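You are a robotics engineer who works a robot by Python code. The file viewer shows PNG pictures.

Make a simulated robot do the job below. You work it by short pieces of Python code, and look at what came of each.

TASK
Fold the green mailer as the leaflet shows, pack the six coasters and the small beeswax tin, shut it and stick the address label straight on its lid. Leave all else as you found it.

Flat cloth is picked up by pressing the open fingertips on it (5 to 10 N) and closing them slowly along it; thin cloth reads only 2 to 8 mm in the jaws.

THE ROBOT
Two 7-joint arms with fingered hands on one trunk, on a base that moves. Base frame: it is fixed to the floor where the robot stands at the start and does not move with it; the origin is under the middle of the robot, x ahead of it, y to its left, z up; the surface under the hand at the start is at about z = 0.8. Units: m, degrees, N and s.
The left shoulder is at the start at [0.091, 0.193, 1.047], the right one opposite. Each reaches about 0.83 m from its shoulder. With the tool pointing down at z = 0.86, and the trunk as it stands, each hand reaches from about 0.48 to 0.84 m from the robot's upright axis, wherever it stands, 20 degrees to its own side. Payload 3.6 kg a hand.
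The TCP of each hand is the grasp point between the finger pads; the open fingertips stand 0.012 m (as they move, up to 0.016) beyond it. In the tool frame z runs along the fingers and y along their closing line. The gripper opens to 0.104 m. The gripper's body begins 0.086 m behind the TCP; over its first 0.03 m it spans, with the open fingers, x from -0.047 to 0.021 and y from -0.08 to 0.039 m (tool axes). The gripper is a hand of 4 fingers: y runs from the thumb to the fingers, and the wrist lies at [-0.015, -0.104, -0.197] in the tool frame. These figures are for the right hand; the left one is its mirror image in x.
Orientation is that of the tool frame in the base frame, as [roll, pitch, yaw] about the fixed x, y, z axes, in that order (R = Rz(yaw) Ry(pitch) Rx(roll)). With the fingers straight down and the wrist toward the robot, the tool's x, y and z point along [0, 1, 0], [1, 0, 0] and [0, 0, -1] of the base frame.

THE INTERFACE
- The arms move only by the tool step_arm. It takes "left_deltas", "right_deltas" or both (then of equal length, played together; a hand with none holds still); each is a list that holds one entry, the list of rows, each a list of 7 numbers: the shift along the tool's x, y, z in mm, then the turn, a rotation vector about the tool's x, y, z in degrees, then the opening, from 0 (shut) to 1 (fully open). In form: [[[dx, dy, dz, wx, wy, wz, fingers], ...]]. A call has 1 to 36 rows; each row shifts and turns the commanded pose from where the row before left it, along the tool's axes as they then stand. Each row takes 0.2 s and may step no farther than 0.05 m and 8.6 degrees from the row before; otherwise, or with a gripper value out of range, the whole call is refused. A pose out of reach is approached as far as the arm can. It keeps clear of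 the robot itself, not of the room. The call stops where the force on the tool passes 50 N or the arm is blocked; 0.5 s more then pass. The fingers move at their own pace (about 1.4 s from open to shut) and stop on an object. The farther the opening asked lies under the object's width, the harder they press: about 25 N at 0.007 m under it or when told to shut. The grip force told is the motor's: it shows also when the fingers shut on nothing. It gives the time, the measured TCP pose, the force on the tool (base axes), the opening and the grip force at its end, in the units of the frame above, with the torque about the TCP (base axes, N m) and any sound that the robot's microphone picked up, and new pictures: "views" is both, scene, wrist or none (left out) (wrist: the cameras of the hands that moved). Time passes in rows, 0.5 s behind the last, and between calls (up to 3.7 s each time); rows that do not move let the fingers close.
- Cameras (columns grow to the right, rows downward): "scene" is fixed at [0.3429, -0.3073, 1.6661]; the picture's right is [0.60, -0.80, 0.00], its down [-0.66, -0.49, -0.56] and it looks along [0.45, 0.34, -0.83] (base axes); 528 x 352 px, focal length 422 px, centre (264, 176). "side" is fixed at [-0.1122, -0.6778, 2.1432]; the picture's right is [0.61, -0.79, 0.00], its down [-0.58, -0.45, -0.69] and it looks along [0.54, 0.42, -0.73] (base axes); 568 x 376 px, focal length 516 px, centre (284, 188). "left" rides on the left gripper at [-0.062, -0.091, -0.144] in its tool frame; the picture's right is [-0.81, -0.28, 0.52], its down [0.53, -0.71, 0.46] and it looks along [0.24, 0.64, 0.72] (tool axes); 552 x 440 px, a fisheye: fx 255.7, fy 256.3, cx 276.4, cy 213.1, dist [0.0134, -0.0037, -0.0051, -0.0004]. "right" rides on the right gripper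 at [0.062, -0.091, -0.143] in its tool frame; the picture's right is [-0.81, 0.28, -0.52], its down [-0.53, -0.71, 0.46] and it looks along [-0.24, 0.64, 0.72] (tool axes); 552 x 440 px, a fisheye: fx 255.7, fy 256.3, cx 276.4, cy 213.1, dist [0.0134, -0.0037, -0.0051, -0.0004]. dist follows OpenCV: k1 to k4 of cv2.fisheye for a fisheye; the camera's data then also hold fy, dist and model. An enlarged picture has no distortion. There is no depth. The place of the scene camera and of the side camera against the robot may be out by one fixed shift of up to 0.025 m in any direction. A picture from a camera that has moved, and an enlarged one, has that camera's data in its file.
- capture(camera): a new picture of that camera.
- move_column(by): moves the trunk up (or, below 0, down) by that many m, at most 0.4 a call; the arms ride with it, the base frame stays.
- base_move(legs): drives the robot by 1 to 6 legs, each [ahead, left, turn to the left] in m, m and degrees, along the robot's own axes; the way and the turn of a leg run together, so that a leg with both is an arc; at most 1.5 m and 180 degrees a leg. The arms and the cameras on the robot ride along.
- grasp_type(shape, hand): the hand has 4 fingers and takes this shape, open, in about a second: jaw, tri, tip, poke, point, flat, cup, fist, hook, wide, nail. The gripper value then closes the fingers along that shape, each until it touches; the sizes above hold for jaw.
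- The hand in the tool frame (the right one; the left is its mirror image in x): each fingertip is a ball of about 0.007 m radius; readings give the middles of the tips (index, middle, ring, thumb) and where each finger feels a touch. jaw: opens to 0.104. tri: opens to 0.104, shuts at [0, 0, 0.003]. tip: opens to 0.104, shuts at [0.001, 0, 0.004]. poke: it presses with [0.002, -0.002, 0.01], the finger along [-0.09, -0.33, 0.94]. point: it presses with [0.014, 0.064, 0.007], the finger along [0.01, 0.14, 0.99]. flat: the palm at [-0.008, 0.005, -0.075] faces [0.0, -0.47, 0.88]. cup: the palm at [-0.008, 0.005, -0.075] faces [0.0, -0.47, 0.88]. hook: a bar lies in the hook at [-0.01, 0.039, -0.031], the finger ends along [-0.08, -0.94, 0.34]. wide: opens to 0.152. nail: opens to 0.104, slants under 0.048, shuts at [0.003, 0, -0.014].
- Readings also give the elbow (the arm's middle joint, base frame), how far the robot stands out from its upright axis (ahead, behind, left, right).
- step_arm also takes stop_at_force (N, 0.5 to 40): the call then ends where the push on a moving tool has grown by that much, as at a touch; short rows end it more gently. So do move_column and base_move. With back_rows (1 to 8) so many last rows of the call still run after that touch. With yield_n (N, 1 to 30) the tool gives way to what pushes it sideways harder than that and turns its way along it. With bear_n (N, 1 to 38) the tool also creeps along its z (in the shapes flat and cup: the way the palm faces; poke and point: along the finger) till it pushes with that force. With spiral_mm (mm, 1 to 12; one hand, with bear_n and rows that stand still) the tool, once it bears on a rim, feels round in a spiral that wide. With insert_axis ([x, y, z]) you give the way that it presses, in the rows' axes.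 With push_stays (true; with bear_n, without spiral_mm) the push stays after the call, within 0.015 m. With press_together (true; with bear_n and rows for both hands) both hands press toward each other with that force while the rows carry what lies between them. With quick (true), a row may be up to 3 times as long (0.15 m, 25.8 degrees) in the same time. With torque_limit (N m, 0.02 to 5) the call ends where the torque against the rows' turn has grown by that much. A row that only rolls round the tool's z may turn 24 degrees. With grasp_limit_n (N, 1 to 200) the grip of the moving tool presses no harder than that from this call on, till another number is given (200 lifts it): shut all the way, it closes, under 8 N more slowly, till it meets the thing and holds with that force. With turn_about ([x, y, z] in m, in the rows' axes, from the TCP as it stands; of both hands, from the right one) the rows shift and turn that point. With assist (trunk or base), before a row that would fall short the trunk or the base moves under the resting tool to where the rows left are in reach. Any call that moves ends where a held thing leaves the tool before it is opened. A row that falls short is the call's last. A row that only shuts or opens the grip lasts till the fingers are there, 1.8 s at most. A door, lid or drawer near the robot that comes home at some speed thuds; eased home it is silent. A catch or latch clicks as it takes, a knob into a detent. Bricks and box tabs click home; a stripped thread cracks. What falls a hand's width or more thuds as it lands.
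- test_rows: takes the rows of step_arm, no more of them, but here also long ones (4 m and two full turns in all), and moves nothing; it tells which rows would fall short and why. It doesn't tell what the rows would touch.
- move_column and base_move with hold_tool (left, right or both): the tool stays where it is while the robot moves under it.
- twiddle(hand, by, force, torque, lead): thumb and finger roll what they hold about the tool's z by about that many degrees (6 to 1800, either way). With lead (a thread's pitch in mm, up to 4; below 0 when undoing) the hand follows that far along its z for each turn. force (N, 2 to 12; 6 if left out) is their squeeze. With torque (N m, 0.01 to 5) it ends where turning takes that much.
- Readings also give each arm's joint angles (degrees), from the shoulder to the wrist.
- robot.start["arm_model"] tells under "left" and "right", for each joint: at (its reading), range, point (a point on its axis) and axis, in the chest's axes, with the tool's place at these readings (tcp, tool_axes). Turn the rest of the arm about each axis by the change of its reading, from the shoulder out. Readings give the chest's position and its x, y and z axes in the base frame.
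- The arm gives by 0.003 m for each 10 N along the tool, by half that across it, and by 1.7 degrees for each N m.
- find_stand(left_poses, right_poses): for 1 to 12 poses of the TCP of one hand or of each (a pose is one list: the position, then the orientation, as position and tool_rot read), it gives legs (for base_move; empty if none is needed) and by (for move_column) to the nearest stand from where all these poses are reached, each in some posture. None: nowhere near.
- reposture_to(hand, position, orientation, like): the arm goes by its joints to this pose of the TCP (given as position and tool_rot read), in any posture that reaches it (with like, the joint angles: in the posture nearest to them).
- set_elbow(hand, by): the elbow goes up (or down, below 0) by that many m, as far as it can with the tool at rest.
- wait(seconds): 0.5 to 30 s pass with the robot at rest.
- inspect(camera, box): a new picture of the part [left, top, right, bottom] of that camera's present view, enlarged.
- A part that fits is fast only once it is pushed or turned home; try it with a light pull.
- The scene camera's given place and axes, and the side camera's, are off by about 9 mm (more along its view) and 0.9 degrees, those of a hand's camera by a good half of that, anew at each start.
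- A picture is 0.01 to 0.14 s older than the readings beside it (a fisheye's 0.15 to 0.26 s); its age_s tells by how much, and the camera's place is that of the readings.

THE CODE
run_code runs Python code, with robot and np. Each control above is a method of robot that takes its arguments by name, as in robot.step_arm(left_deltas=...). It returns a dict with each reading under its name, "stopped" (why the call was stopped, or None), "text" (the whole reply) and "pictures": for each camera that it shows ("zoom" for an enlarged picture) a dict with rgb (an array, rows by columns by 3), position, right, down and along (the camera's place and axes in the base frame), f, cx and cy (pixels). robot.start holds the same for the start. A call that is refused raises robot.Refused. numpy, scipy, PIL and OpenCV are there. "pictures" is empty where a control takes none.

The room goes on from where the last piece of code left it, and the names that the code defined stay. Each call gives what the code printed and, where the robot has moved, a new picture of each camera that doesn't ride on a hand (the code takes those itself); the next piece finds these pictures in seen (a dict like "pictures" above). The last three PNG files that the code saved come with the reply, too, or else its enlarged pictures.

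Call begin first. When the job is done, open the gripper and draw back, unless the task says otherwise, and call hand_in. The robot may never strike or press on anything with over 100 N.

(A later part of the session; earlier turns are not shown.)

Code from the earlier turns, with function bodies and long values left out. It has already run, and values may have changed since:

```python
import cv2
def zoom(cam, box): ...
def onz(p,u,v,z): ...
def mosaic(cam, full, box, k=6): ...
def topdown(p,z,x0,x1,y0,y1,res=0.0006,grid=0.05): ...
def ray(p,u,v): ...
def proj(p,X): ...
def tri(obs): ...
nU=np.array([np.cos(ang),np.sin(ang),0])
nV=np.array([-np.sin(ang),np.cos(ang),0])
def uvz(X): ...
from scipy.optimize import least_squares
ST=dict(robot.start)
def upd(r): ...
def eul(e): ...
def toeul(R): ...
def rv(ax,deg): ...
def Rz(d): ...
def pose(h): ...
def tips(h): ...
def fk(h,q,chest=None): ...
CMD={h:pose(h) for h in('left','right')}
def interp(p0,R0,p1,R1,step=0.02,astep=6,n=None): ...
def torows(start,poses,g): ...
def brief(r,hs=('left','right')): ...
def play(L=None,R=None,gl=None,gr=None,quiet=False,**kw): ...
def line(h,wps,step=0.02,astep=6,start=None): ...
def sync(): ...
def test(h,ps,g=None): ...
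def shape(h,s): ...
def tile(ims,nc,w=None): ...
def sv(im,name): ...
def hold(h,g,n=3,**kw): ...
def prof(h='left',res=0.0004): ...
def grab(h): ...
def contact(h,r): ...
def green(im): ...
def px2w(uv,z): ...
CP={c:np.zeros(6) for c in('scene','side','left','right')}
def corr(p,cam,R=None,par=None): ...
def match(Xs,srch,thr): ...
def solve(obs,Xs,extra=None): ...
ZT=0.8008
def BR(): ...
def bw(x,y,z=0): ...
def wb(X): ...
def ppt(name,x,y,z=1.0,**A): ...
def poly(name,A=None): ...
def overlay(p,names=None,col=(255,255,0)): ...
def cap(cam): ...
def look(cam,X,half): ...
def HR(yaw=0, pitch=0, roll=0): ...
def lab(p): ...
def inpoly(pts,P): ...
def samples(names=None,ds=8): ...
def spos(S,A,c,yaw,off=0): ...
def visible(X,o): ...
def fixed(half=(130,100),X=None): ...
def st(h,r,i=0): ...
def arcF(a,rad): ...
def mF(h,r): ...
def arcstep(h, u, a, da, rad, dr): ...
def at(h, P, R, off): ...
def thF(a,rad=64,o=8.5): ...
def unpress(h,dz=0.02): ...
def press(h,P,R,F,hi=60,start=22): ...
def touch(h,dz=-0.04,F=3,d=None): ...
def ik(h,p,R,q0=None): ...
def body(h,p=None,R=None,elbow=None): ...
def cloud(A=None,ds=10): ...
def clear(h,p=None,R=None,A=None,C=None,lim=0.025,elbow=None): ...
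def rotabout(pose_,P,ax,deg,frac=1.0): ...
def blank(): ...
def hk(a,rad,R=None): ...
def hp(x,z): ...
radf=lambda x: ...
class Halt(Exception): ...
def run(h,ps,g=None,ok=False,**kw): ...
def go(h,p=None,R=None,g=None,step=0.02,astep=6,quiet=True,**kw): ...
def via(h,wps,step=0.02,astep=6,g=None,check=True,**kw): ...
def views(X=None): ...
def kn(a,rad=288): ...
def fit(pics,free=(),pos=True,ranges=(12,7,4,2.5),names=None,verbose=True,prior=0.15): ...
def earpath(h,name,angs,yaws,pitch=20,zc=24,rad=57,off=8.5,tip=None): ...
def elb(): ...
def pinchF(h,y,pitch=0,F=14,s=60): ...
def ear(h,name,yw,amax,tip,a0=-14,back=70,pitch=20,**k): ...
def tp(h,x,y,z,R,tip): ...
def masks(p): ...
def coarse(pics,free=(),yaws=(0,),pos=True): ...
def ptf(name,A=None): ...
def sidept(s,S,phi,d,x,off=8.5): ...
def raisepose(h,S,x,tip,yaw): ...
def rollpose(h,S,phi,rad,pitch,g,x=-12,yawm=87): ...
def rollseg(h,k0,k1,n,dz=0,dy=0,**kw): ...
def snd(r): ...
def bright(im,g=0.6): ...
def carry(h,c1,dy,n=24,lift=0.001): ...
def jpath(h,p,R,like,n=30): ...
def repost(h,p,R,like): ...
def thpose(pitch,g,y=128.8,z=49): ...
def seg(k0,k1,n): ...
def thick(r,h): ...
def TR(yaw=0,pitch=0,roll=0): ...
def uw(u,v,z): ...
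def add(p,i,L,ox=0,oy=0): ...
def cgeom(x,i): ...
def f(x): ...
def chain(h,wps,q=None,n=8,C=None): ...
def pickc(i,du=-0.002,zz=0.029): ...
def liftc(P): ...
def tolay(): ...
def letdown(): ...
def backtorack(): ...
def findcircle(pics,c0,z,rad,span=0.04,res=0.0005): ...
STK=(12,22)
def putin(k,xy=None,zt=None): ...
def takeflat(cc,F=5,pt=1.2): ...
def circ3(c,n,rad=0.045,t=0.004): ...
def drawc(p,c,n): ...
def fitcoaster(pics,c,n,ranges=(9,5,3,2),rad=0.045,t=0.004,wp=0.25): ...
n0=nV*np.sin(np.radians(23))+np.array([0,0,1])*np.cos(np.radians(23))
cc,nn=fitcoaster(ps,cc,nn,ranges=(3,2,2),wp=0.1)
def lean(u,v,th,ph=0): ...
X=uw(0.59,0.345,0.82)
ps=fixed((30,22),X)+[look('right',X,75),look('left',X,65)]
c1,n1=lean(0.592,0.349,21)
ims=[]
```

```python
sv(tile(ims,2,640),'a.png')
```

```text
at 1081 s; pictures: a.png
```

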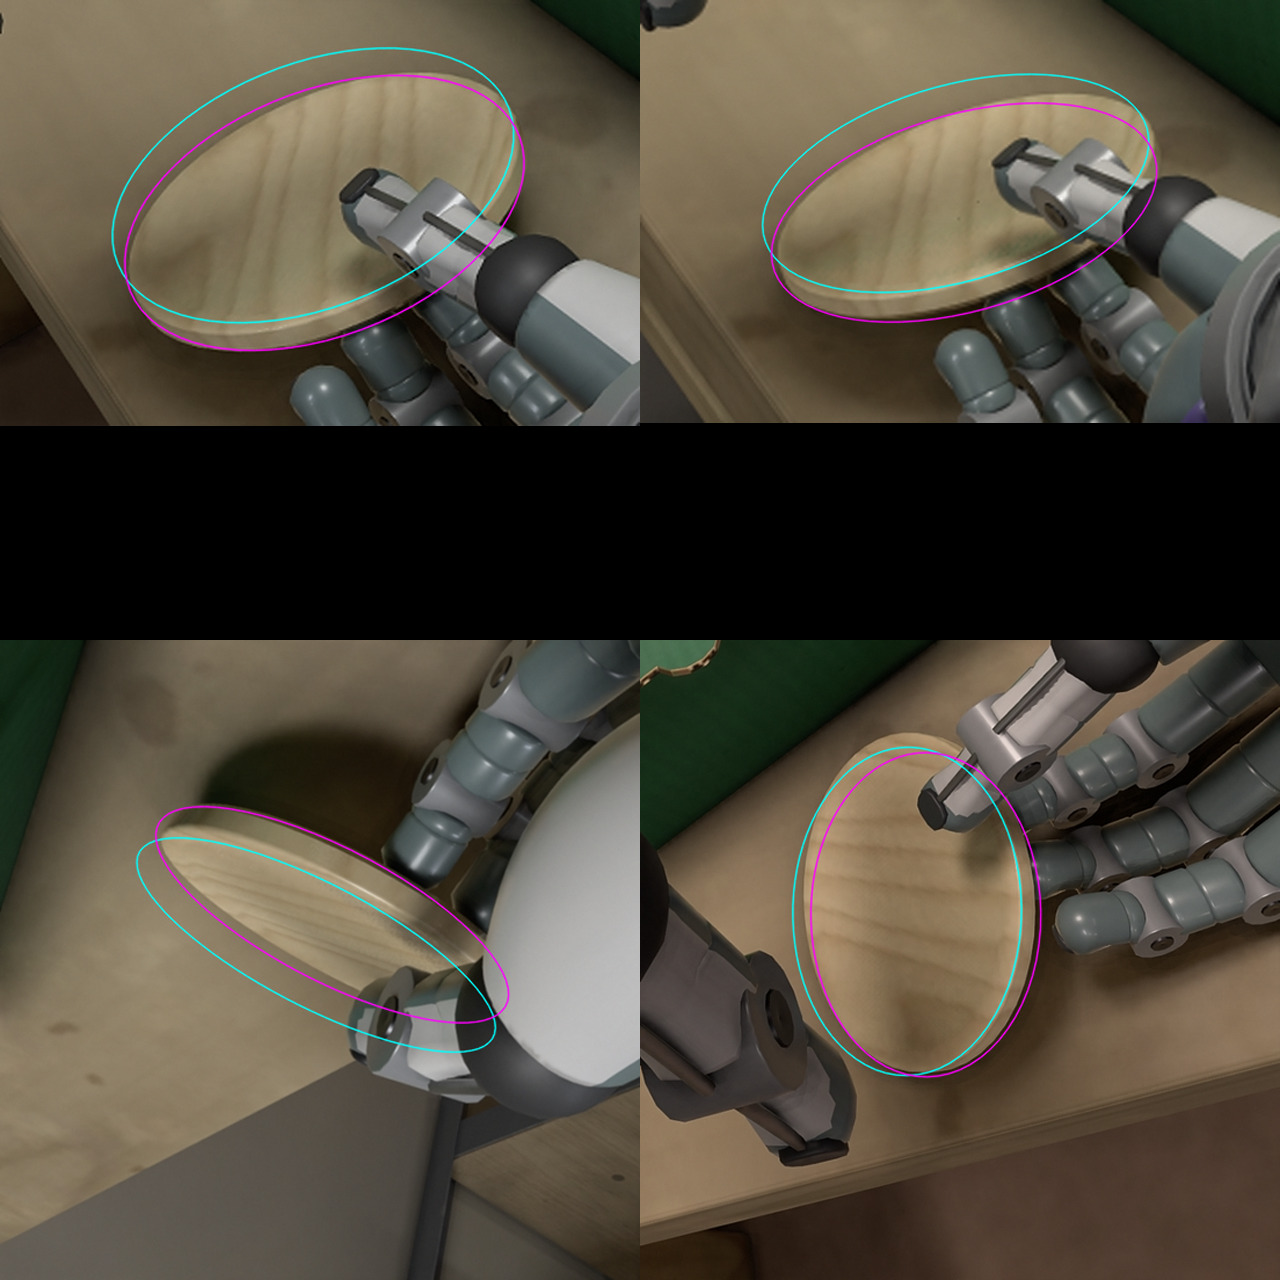

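```python
PTS=[np.array([(130,255),(150,205),(250,115),(330,83),(420,72),(490,87),(521,135),(505,195),(370,303),(300,328),(230,337),(165,322),(135,290)])*528/640,
(np.array([(779,250),(830,185),(950,115),(1075,94),(1130,103),(1154,135),(1040,255),(950,288),(870,299),(800,285)])-[640,0])*568/640,
(np.array([(163,843),(185,827),(240,830),(330,865),(420,920),(478,965),(350,990),(260,940),(190,880)])-[0,640])*552/640,
(np.array([(804,895),(830,780),(900,733),(1022,900),(1000,1000),(925,1070),(840,1020)])-[640,640])*552/640]
print([p['rgb'].shape for p in ps])
def cres(x,idx,rad=None):
    c=uw(*x[:3]); n=nU*x[3]+nV*x[4]+np.array([0,0,1.]); n/=np.linalg.norm(n); e1=np.cross(n,nU); e1/=np.linalg.norm(e1); e2=np.cross(n,e1)
    a=np.linspace(0,2*np.pi,720); C=c+(rad or x[5])*(np.cos(a)[:,None]*e1+np.sin(a)[:,None]*e2); out=[]
    for i in idx:
        p=ps[i]; uv=proj(p,C); sc=p['f']/np.linalg.norm(c-p['position'])/1000
        for q in PTS[i]:
            d=uv-q; j=np.argmin((d**2).sum(1)); t=uv[(j+1)%720]-uv[j-1]; t/=np.linalg.norm(t); out.append((d[j,0]*t[1]-d[j,1]*t[0])/sc)
    return np.array(out)
for idx in ([0,1,2,3],[0,1],[2,3]):
    s=least_squares(cres,[0.593,0.349,0.821,0,0.5,0.044],args=(idx,),diff_step=None,x_scale=[.001,.001,.001,.02,.02,.001]); print(idx,s.x.round(4),np.degrees(np.arctan(s.x[4])),s.fun.std())
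ims=[]
for p in ps:
    im=p['rgb'].copy()
    for t in tips('right'):
        u,v=proj(p,t); cv2.circle(im,(int(u),int(v)),int(p['f']*0.007/np.linalg.norm(t-p['position'])),(0,255,0),1,cv2.LINE_AA)
    ims.append(im)
sv(tile(ims,2,640),'a.png')
```

```text
[(352, 528, 3), (376, 568, 3), (552, 552, 3), (552, 552, 3)]
[0, 1, 2, 3] [ 0.5945  0.3493  0.8181 -0.0285  0.4971  0.0457] 26.431099262959894 1.515390098363182
[0, 1] [ 0.5912  0.3425  0.828  -0.0341  0.494   0.0446] 26.291012910071828 0.5023603179885409
[2, 3] [ 0.5963  0.3501  0.8171 -0.0385  0.5118  0.047 ] 27.105456265302067 1.8494358492780998
at 1081 s; pictures: a.png
```

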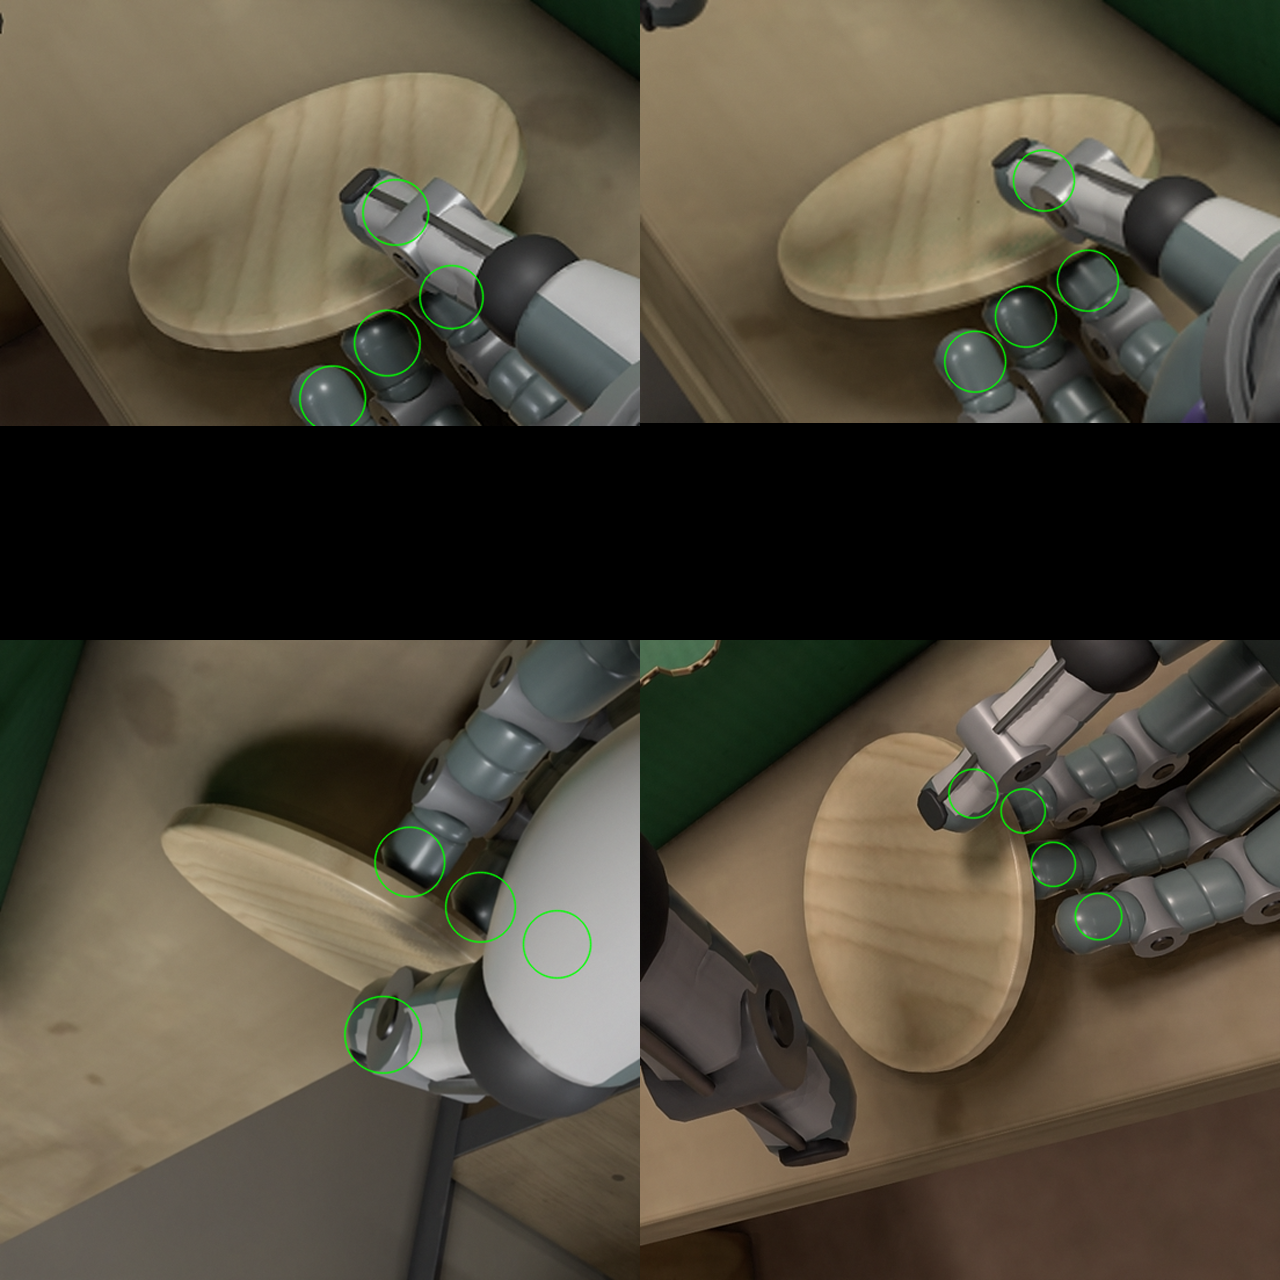

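```python
nn=nU*-0.034+nV*0.494+np.array([0,0,1.]); nn/=np.linalg.norm(nn); cc=uw(0.5912,0.3425,0.828)-0.004*nn
sv(tile([drawc(p,cc,nn) for p in ps],2,640),'a.png')
print(pose('left'),ST['left_fingertips'],ST['left_joint angles'],ST['right_joint angles'])
for k in ST: print(k,end=', ')
```

```text
(array([0.6556, 0.1287, 0.9618]), array([[ 0.2198,  0.9705,  0.099 ],
       [ 0.9755, -0.2189, -0.0205],
       [ 0.0017,  0.1011, -0.9949]])) [[-0.0093, 0.0588, 0.0025], [0.0076, 0.0591, 0.0043], [0.0246, -0.0069, -0.0557], [-0.0001, -0.0596, 0.0021]] [20.1, 71.3, -18.5, 138.3, 27.5, -70.8, 62.9] [64.7, 0.4, -74.4, 65.1, 76.6, -51.0, 130.3]
stopped, text, time, left_position, left_tool_rot, left_wrist_force, left_ft_torque, left_gripper_width, left_finger_force, left_shape, left_fingertips, left_joint angles, left_elbow, right_position, right_tool_rot, right_wrist_force, right_ft_torque, right_gripper_width, right_finger_force, right_shape, right_fingertips, right_joint angles, right_elbow, trunk travel left (down, up), robot x, y, heading, stands out, chest position, chest axes, pictures, arm_model, left joints allow a turn about the tool's z of, right joints allow a turn about the tool's z of, left_mean force, right_mean force, right_touch, stopped in row 13 (right hand), left_touch, stopped in row 9 (left hand), left_still pressing with, stopped in row 6 (left hand), stopped in row 7 (right hand), stopped in row 6 (right hand), stopped in row 7 (left hand), right hand out of reach, approached as far as the arm can, stopped in row 8 (right hand), right_still pressing with, left hand out of reach, approached as far as the arm can, stopped in row 8 (left hand), stopped in row 4 (left hand), stopped in row 11 (right hand), heard, stopped in row 5 (right hand), stopped in row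 11 (left hand), stopped in row 9 (right hand), stopped in row 5 (left hand), stopped in row 10 (left hand), stopped in row 2 (left hand), stopped in row 4 (right hand),
at 1081 s; pictures: a.png
```

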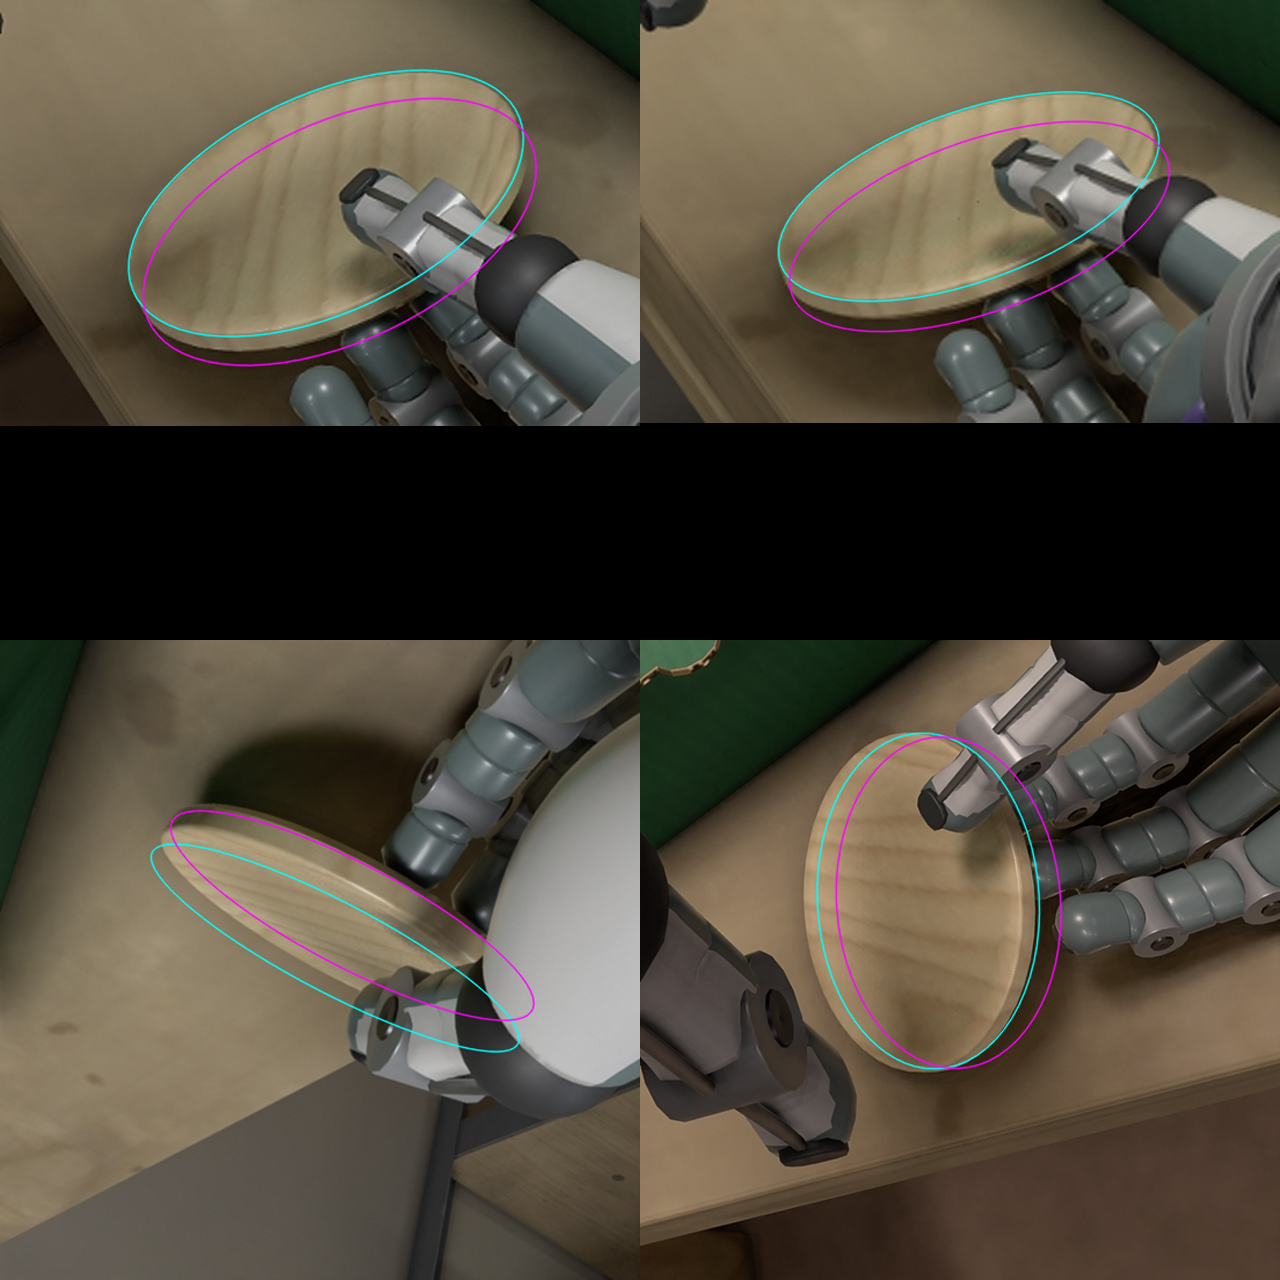

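```python
PTB=[np.array([(170,338),(235,351),(330,335),(524,175)])*528/640,(np.array([(810,305),(880,318),(960,305)])-[640,0])*568/640,(np.array([(205,803),(300,826),(385,862)])-[0,640])*552/640,(np.array([(1034,920),(1012,1010)])-[640,640])*552/640]
PT0=PTS
def full(x,idx):
    global PTS
    n=np.array([x[3],x[4],1.]); n/=np.linalg.norm(n)
    PTS=PT0; a=cres(x[:6],idx); PTS=PTB; y=x[:6].copy(); y[:3]-=n*x[6]; b=cres(y,idx); PTS=PT0
    low=y[2]-x[5]*np.hypot(n[0],n[1])-ZT
    return np.r_[a,b,low*1000*3]
for idx in ([0,1,2,3],[0,1],[0,1,2],[0,1,3]):
    s=least_squares(full,[0.593,0.345,0.825,0,0.5,0.045,0.005],args=(idx,),x_scale=[.001,.001,.001,.02,.02,.001,.001]); print(idx,s.x.round(4),np.degrees(np.arctan(s.x[4])),s.fun.std())
print(CP)
```

```text
[0, 1, 2, 3] [ 0.5934  0.3465  0.8219 -0.0066  0.4522  0.0447  0.0038] 24.33207875194127 1.7430725830461895
[0, 1] [ 0.5919  0.3446  0.8249 -0.035   0.5     0.0449  0.0045] 26.564945836453003 0.4971673529463888
[0, 1, 2] [0.5924 0.3449 0.823  0.0015 0.4607 0.0444 0.0044] 24.73531512107846 1.281336417112444
[0, 1, 3] [ 0.593   0.3465  0.8235 -0.0403  0.4824  0.045   0.0038] 25.75349213126374 1.3167073055108358
{'scene': array([ 0.0052,  0.0042, -0.0178, -0.011 ,  0.0103, -0.0083]), 'side': array([ 0.0136,  0.0032, -0.0137, -0.0096, -0.0024, -0.0017]), 'left': array([-0.0017,  0.0048, -0.0007, -0.0038, -0.0067, -0.0011]), 'right': array([-0.003 , -0.0011, -0.0023,  0.0036, -0.0091,  0.0065])}
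at 1081 s; pictures: none, as the robot has not moved
```

```python
ct=uw(0.5922,0.3452,0.8243)  # top-face centre
Rg=TR(0,1.5,-26); print(uvz(Rg[:,2]),uvz(nn))
Pg=ct+Rg@np.array([0.001,0.0,0.003])
print([uvz(ppt('F',*a)) if False else None for a in []], uvz(bw(-77,0,85)),uvz(bw(-77,113,85)),uvz(bw(-77,60,85)))
print(clear('left',Pg,Rg,lim=0.03))
pre=Pg-Rg[:,2]*0.05
print(test('left',line('left',[(pre,Rg),(Pg,Rg)],0.04,15)))
via('left',[(pre,Rg)],0.02); go('left',Pg-Rg[:,2]*0.02,step=0.008)
ps=fixed((50,40),ct)+[look('right',ct,110),look('left',ct,110)]
sv(tile([p['rgb'] for p in ps],2,600),'a.png'); print([uvz(t).round(4) for t in tips('left')],ST['left_wrist_force'])
```

```text
[ 0.0235 -0.4384 -0.8985] [-0.0305  0.4427  0.8962]
[] [0.6644 0.3718 0.8858] [0.6355 0.481  0.8858] [0.649  0.4298 0.8858]
{'palm-F': 10}
every row is in reach
left fingertips at the last pose, as now bent (base frame): [[0.724, 0.108, 0.825], [0.729, 0.122, 0.816], [0.678, 0.183, 0.861], [0.614, 0.154, 0.818]]
[array([0.6483, 0.3435, 0.8429]), array([0.6489, 0.3593, 0.833 ]), array([0.5817, 0.3996, 0.8787]), array([0.5304, 0.3521, 0.8353])] [0.0, 0.1, -0.3]
at 1084 s; pictures: scene, side, a.png
```

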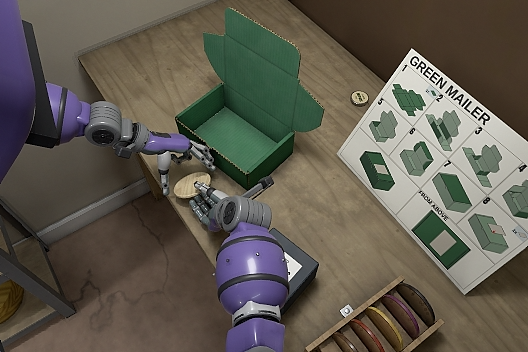

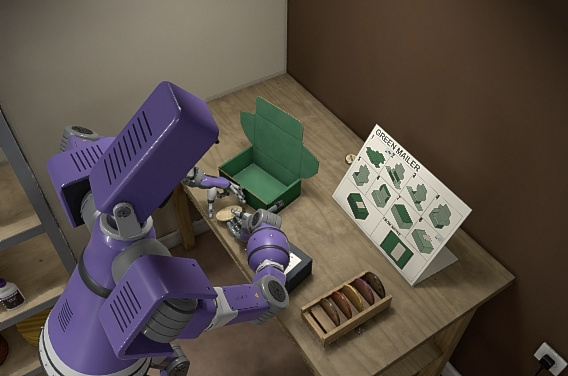

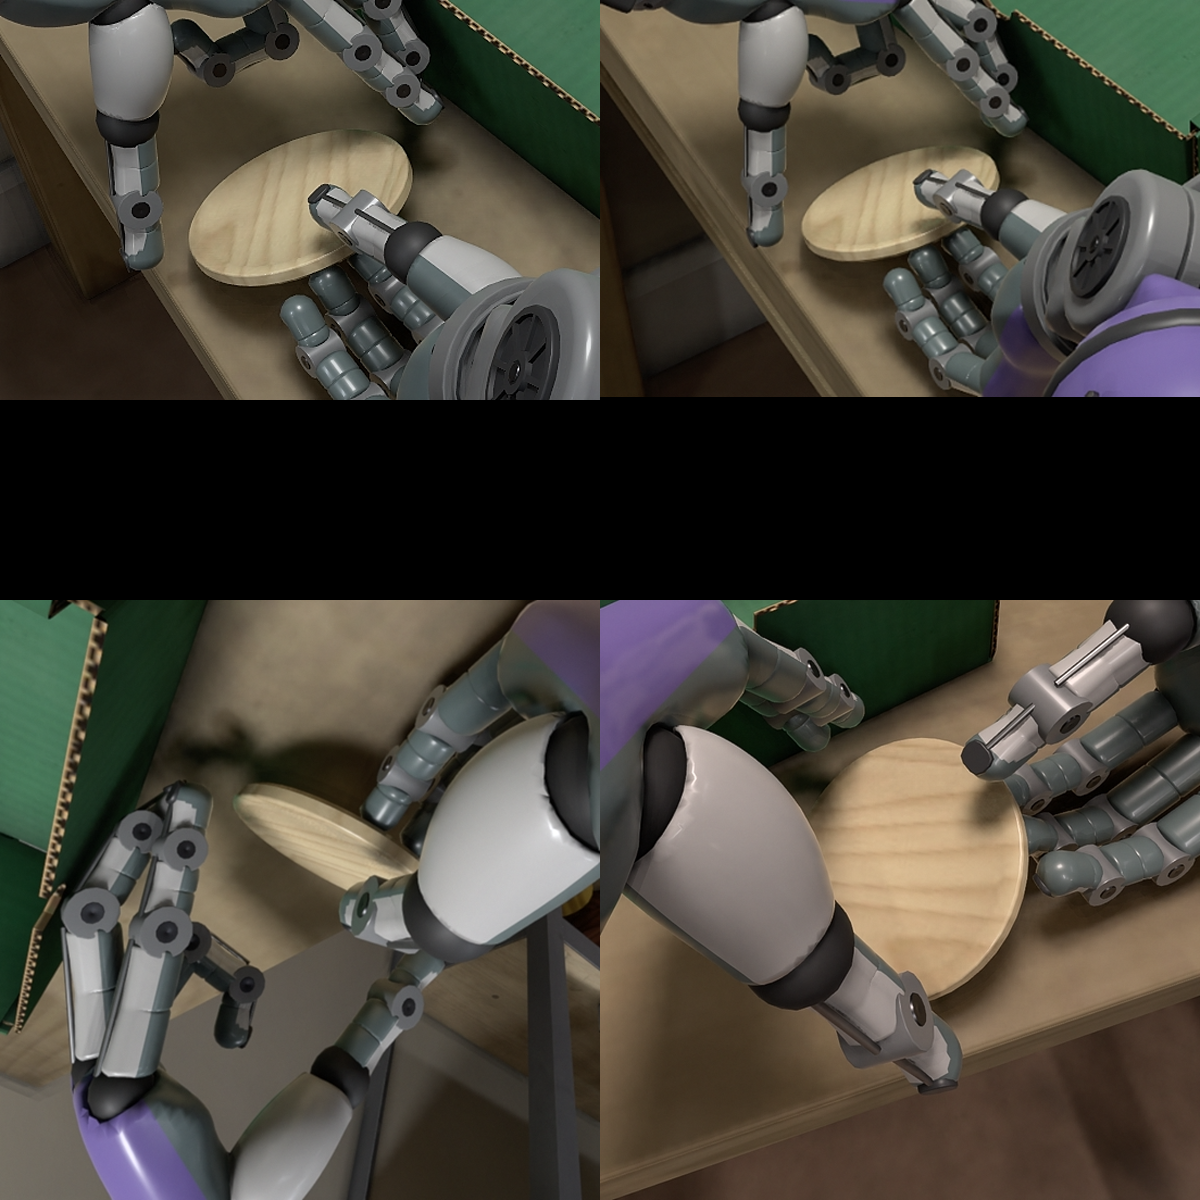

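```python
Pg=Pg+nU*0.001
r=run('left',line('left',[(Pg,Rg)],0.004),stop_at_force=2,quiet=True); print(r['stopped'],r.get('left_touch'))
r=hold('left',0.0,2,grasp_limit_n=6); print(r['left_gripper_width'],r['left_finger_force'],r['left_wrist_force'],r.get('left_touch'),r['left_fingertips'],snd(r))
ps=fixed((50,40),ct)+[look('right',ct,110),look('left',ct,110)]
sv(tile([p['rgb'] for p in ps],2,600),'a.png'); print([uvz(t).round(4) for t in tips('left')],ST['left_wrist_force'])
```

```text
None None
0.0832 6.2 [-0.8, 0.4, -0.6] [[-0.0089, 0.0466, -0.0034], [0.0087, 0.0458, 0.0008], None, [0.0002, -0.0421, 0.002]] [[-0.0091, 0.0518, 0.0043], [0.0094, 0.0506, 0.0041], [0.025, -0.0066, -0.0578], [-0.0005, -0.0462, 0.0034]] []
[array([0.6432, 0.3357, 0.8237]), array([0.6423, 0.3524, 0.8158]), array([0.5839, 0.3936, 0.8632]), array([0.5454, 0.3441, 0.8181])] [-0.8, 0.4, -0.6]
at 1087 s; pictures: scene, side, a.png
```

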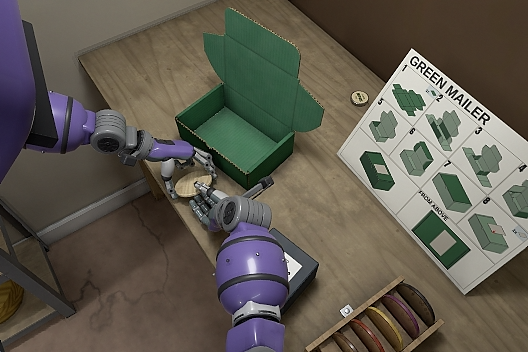

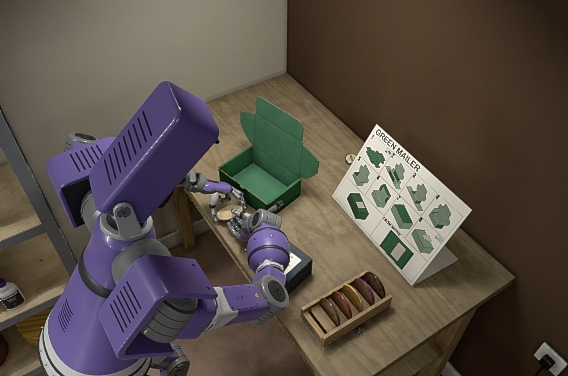

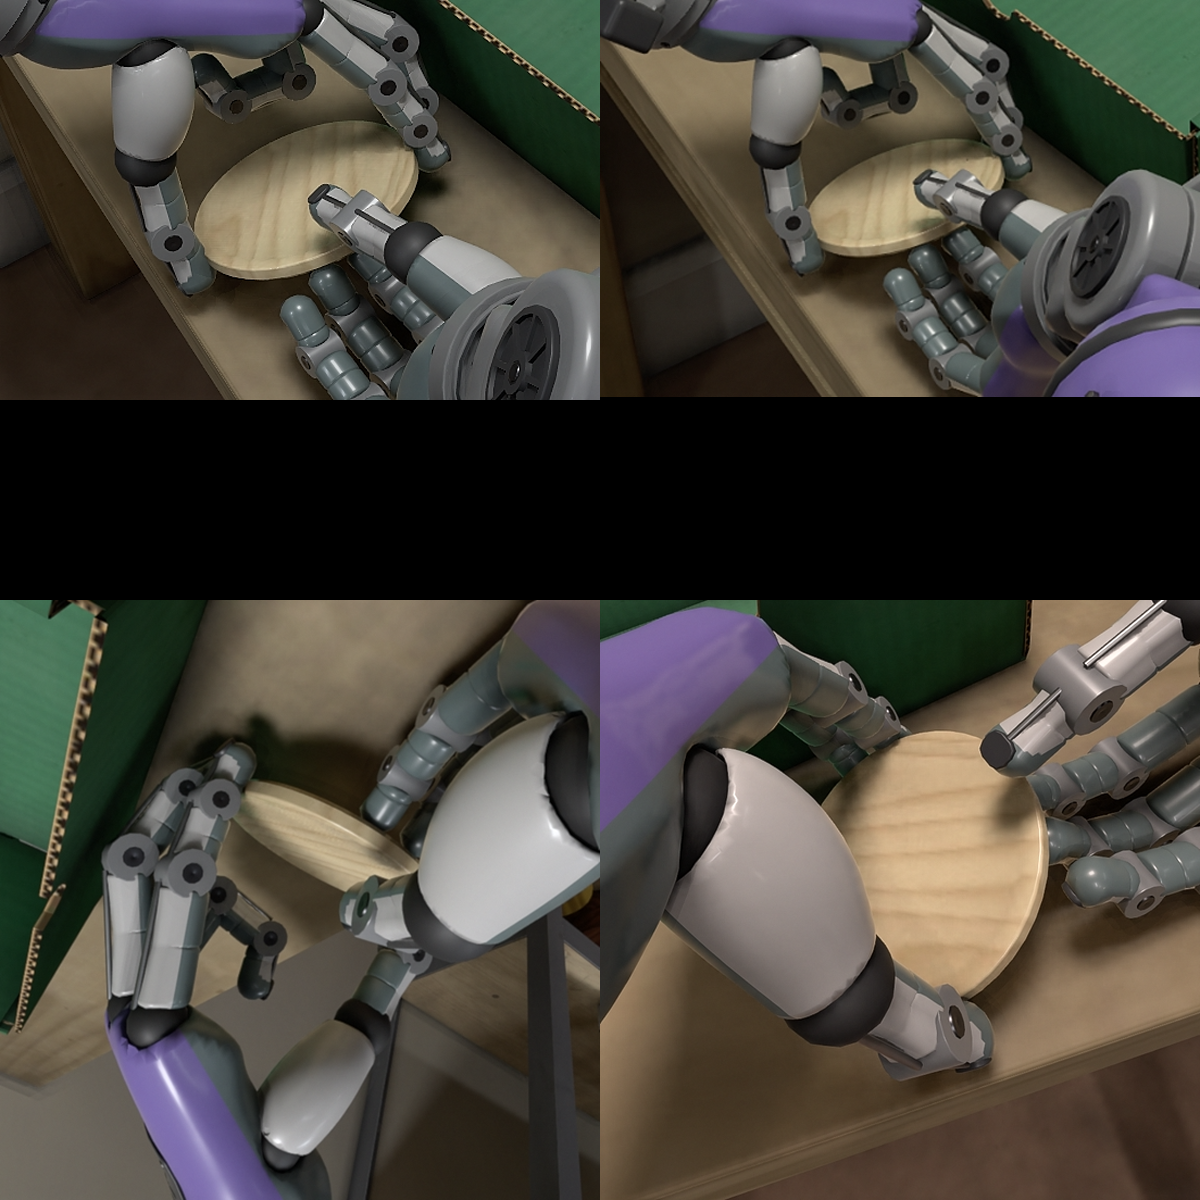

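```python
p=CMD['left'][0]
r=run('left',line('left',[(p+[0,0,0.004]+nV*0.002,Rg),(p+[0,0,0.008]+nV*0.026-nU*0.004,Rg)],0.004),quiet=True); print(r['left_gripper_width'],r.get('left_touch'),snd(r))
r=go('left',p+[0,0,0.06]+nV*0.04-nU*0.008,TR(0,1,-12),step=0.008,astep=3); print(r['left_gripper_width'],r.get('left_touch'),snd(r))
r=go('left',uw(0.61,0.40,0.935),TR(-20,0,0),step=0.012,astep=4); print(r['left_gripper_width'],r.get('left_touch'),snd(r),r['left_fingertips'])
X=pose('left')[0]
ps=fixed((50,40),X)+[look('right',X,110),look('left',X,110)]
sv(tile([p['rgb'] for p in ps],2,600),'a.png')
print(test('left',line('left',[(bw(*STK,130),HR(-62,0)),(bw(*STK,10),HR(-62,0))],0.04,15)))
print(clear('left',bw(*STK,14),HR(-62,0),lim=0.04))
```

```text
0.0832 [[-0.0092, 0.0471, -0.0027], [0.0082, 0.0455, 0.0015], None, [0.0, -0.0412, 0.0015]] []
0.0799 [[-0.0089, 0.0464, -0.0032], [0.0092, 0.0452, -0.0005], None, [-0.0018, -0.0415, 0.0008]] []
0.0831 [[-0.0088, 0.0471, -0.0018], [0.0079, 0.0459, -0.0002], None, [0.0007, -0.042, 0.0002]] [] [[-0.0091, 0.0518, 0.0043], [0.0096, 0.0505, 0.0052], [0.0253, -0.0047, -0.0654], [0.0, -0.0467, 0.0028]]
every row is in reach
left fingertips at the last pose, as now bent (base frame): [[0.851, 0.102, 0.808], [0.867, 0.112, 0.807], [0.859, 0.167, 0.877], [0.819, 0.196, 0.809]]
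{'palm-lid': 14}
at 1093 s; pictures: scene, side, a.png
```

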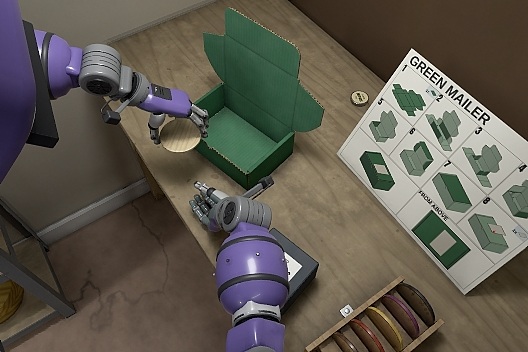

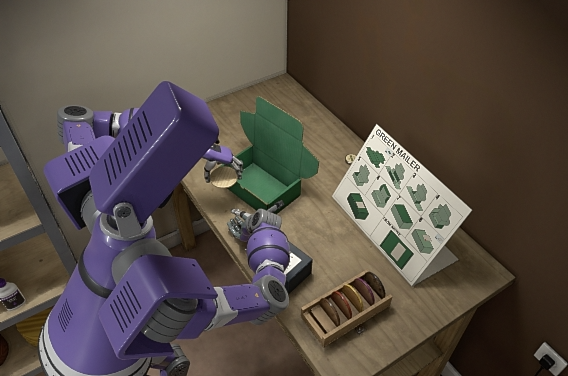

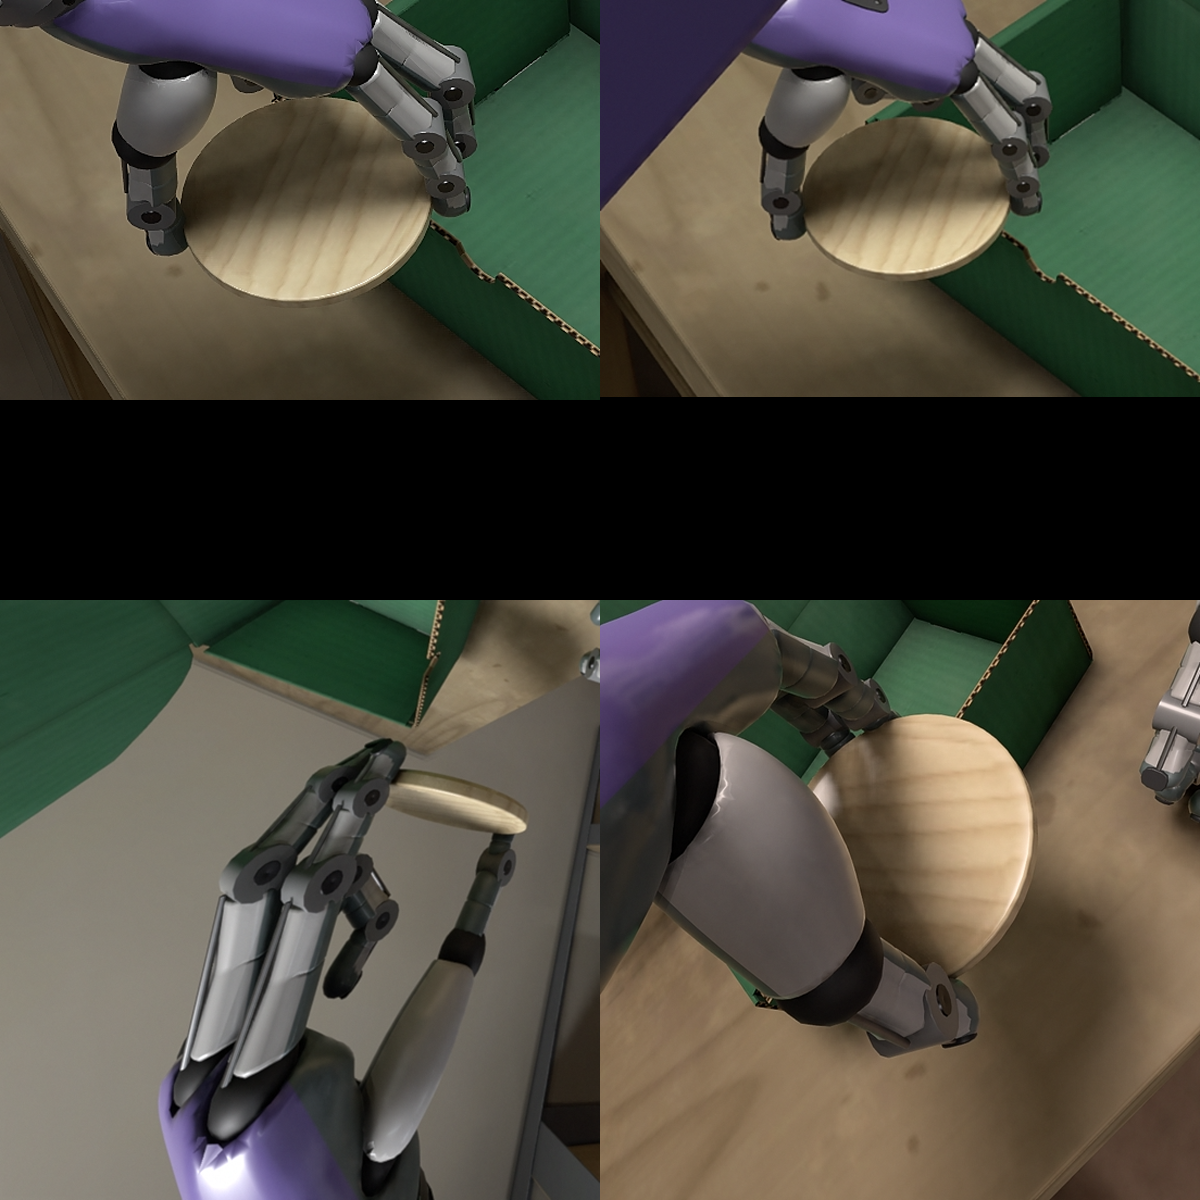

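```python
go('right',CMD['right'][0]+[0,0,0.03]-nV*0.02,step=0.01)
backtorack(); print(ST['right_joint angles'],ST['left_gripper_width'])
Rg=HR(-62,0); p=CMD['left'][0]
via('left',[(np.array([p[0],p[1],ZT+0.135]),Rg),(bw(8,22,135),Rg)],0.018,5); r=go('left',bw(8,22,35),step=0.012); print(r['left_gripper_width'],r.get('left_touch'),r['left_wrist_force'])
X=bw(8,22,40)
ps=fixed((80,60),X)+[look('right',X,110),look('left',X,130)]
sv(tile([p['rgb'] for p in ps],2,600),'a.png')
```

```text
[109.8, 61.5, -116.1, 133.4, 22.0, -66.2, 93.8] 0.0848
0.0853 [[-0.0092, 0.0471, -0.0044], [0.0077, 0.046, -0.0013], None, [-0.0005, -0.0421, 0.0006]] [-0.6, 0.6, 0.1]
at 1106 s; pictures: scene, side, a.png
```

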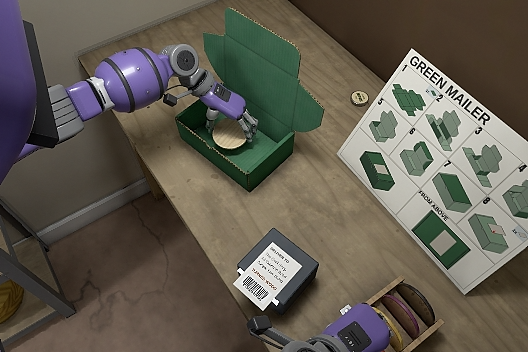

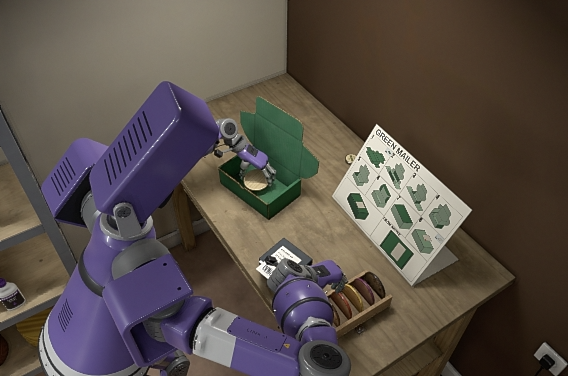

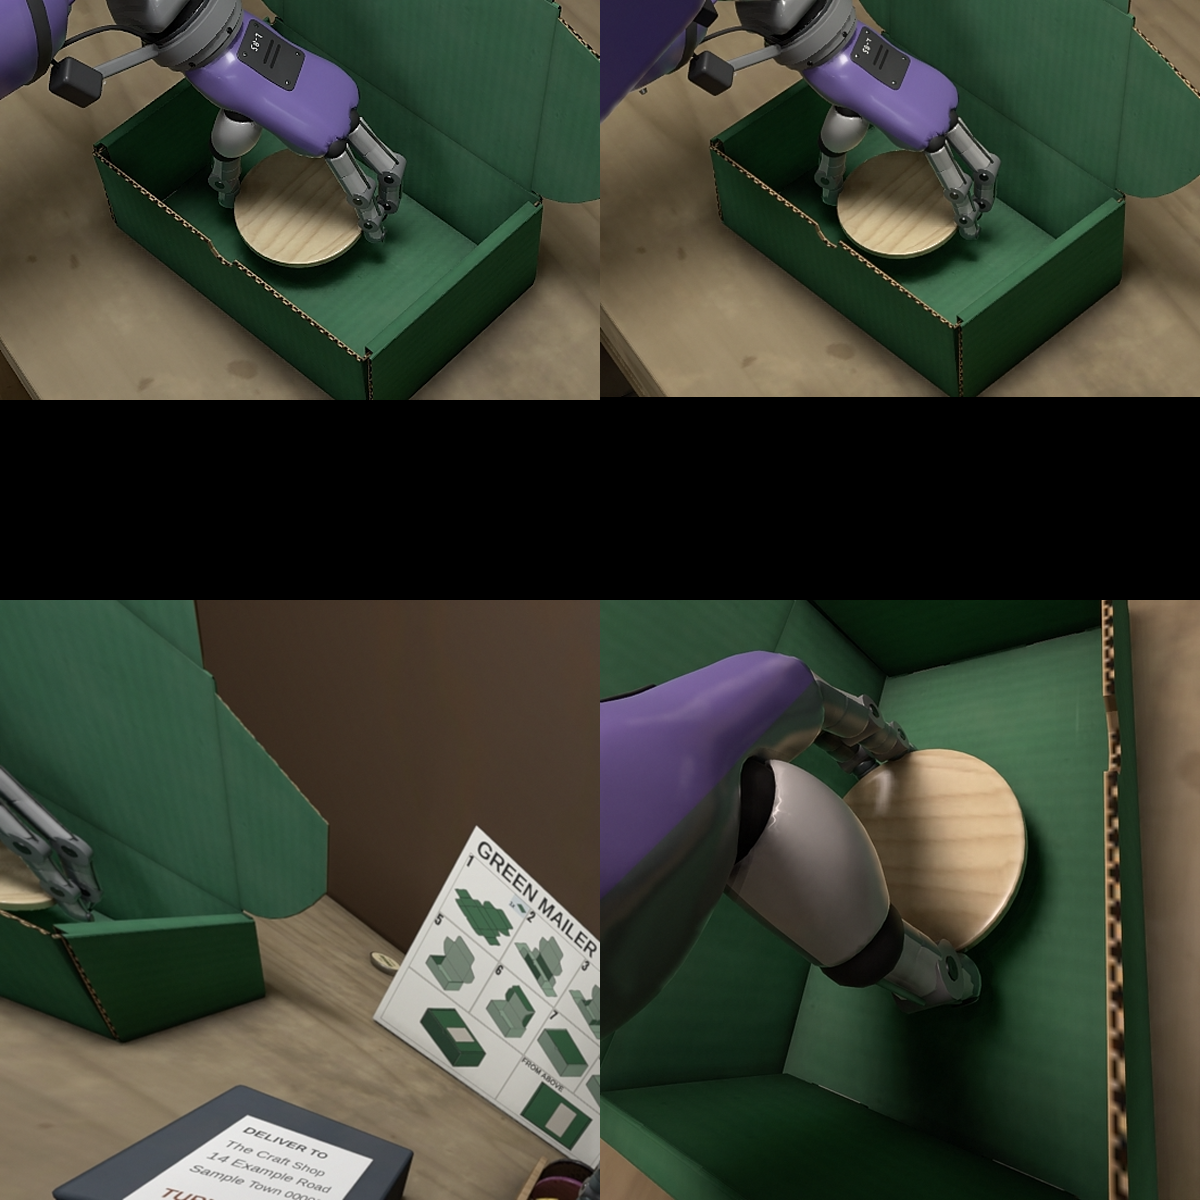

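```python
def setdown(xy,zt,Rg=None):
    Rg=HR(-62,0) if Rg is None else Rg
    go('left',bw(*xy,zt+8),Rg,step=0.008)
    r=touch('left',-0.02,2.0); print(' set z',wb(pose('left')[0]).round(1),r['left_gripper_width'],r.get('left_touch'),snd(r))
    r=run('left',[CMD['left']]*4,[0.92,1,1,1],quiet=True,ok=True); print(snd(r),r['left_gripper_width'])
    if r['left_gripper_width']<0.1: r=hold('left',1.0,3,ok=True); print(snd(r),r['left_gripper_width'])
    go('left',CMD['left'][0]+[0,0,0.02],step=0.005); go('left',bw(xy[0]-4,xy[1],135))
setdown(STK,14)
X=bw(8,22,10)
ps=fixed((80,60),X)+[look('left',X,130)]
sv(tile([p['rgb'] for p in ps],2,600),'a.png')
```

```text
set z [11.9 23.7 14.1] 0.0813 [[-0.0088, 0.0465, -0.0029], [0.0093, 0.0481, 0.0036], None, [0.0, -0.0416, 0.0005]] ["stopped in row 7 (left hand): the force on the tool changed by as much as was asked; the commanded pose now lies on the row's line, as far along as the tool got"]
[] 0.1042
at 1114 s; pictures: scene, side, a.png
```

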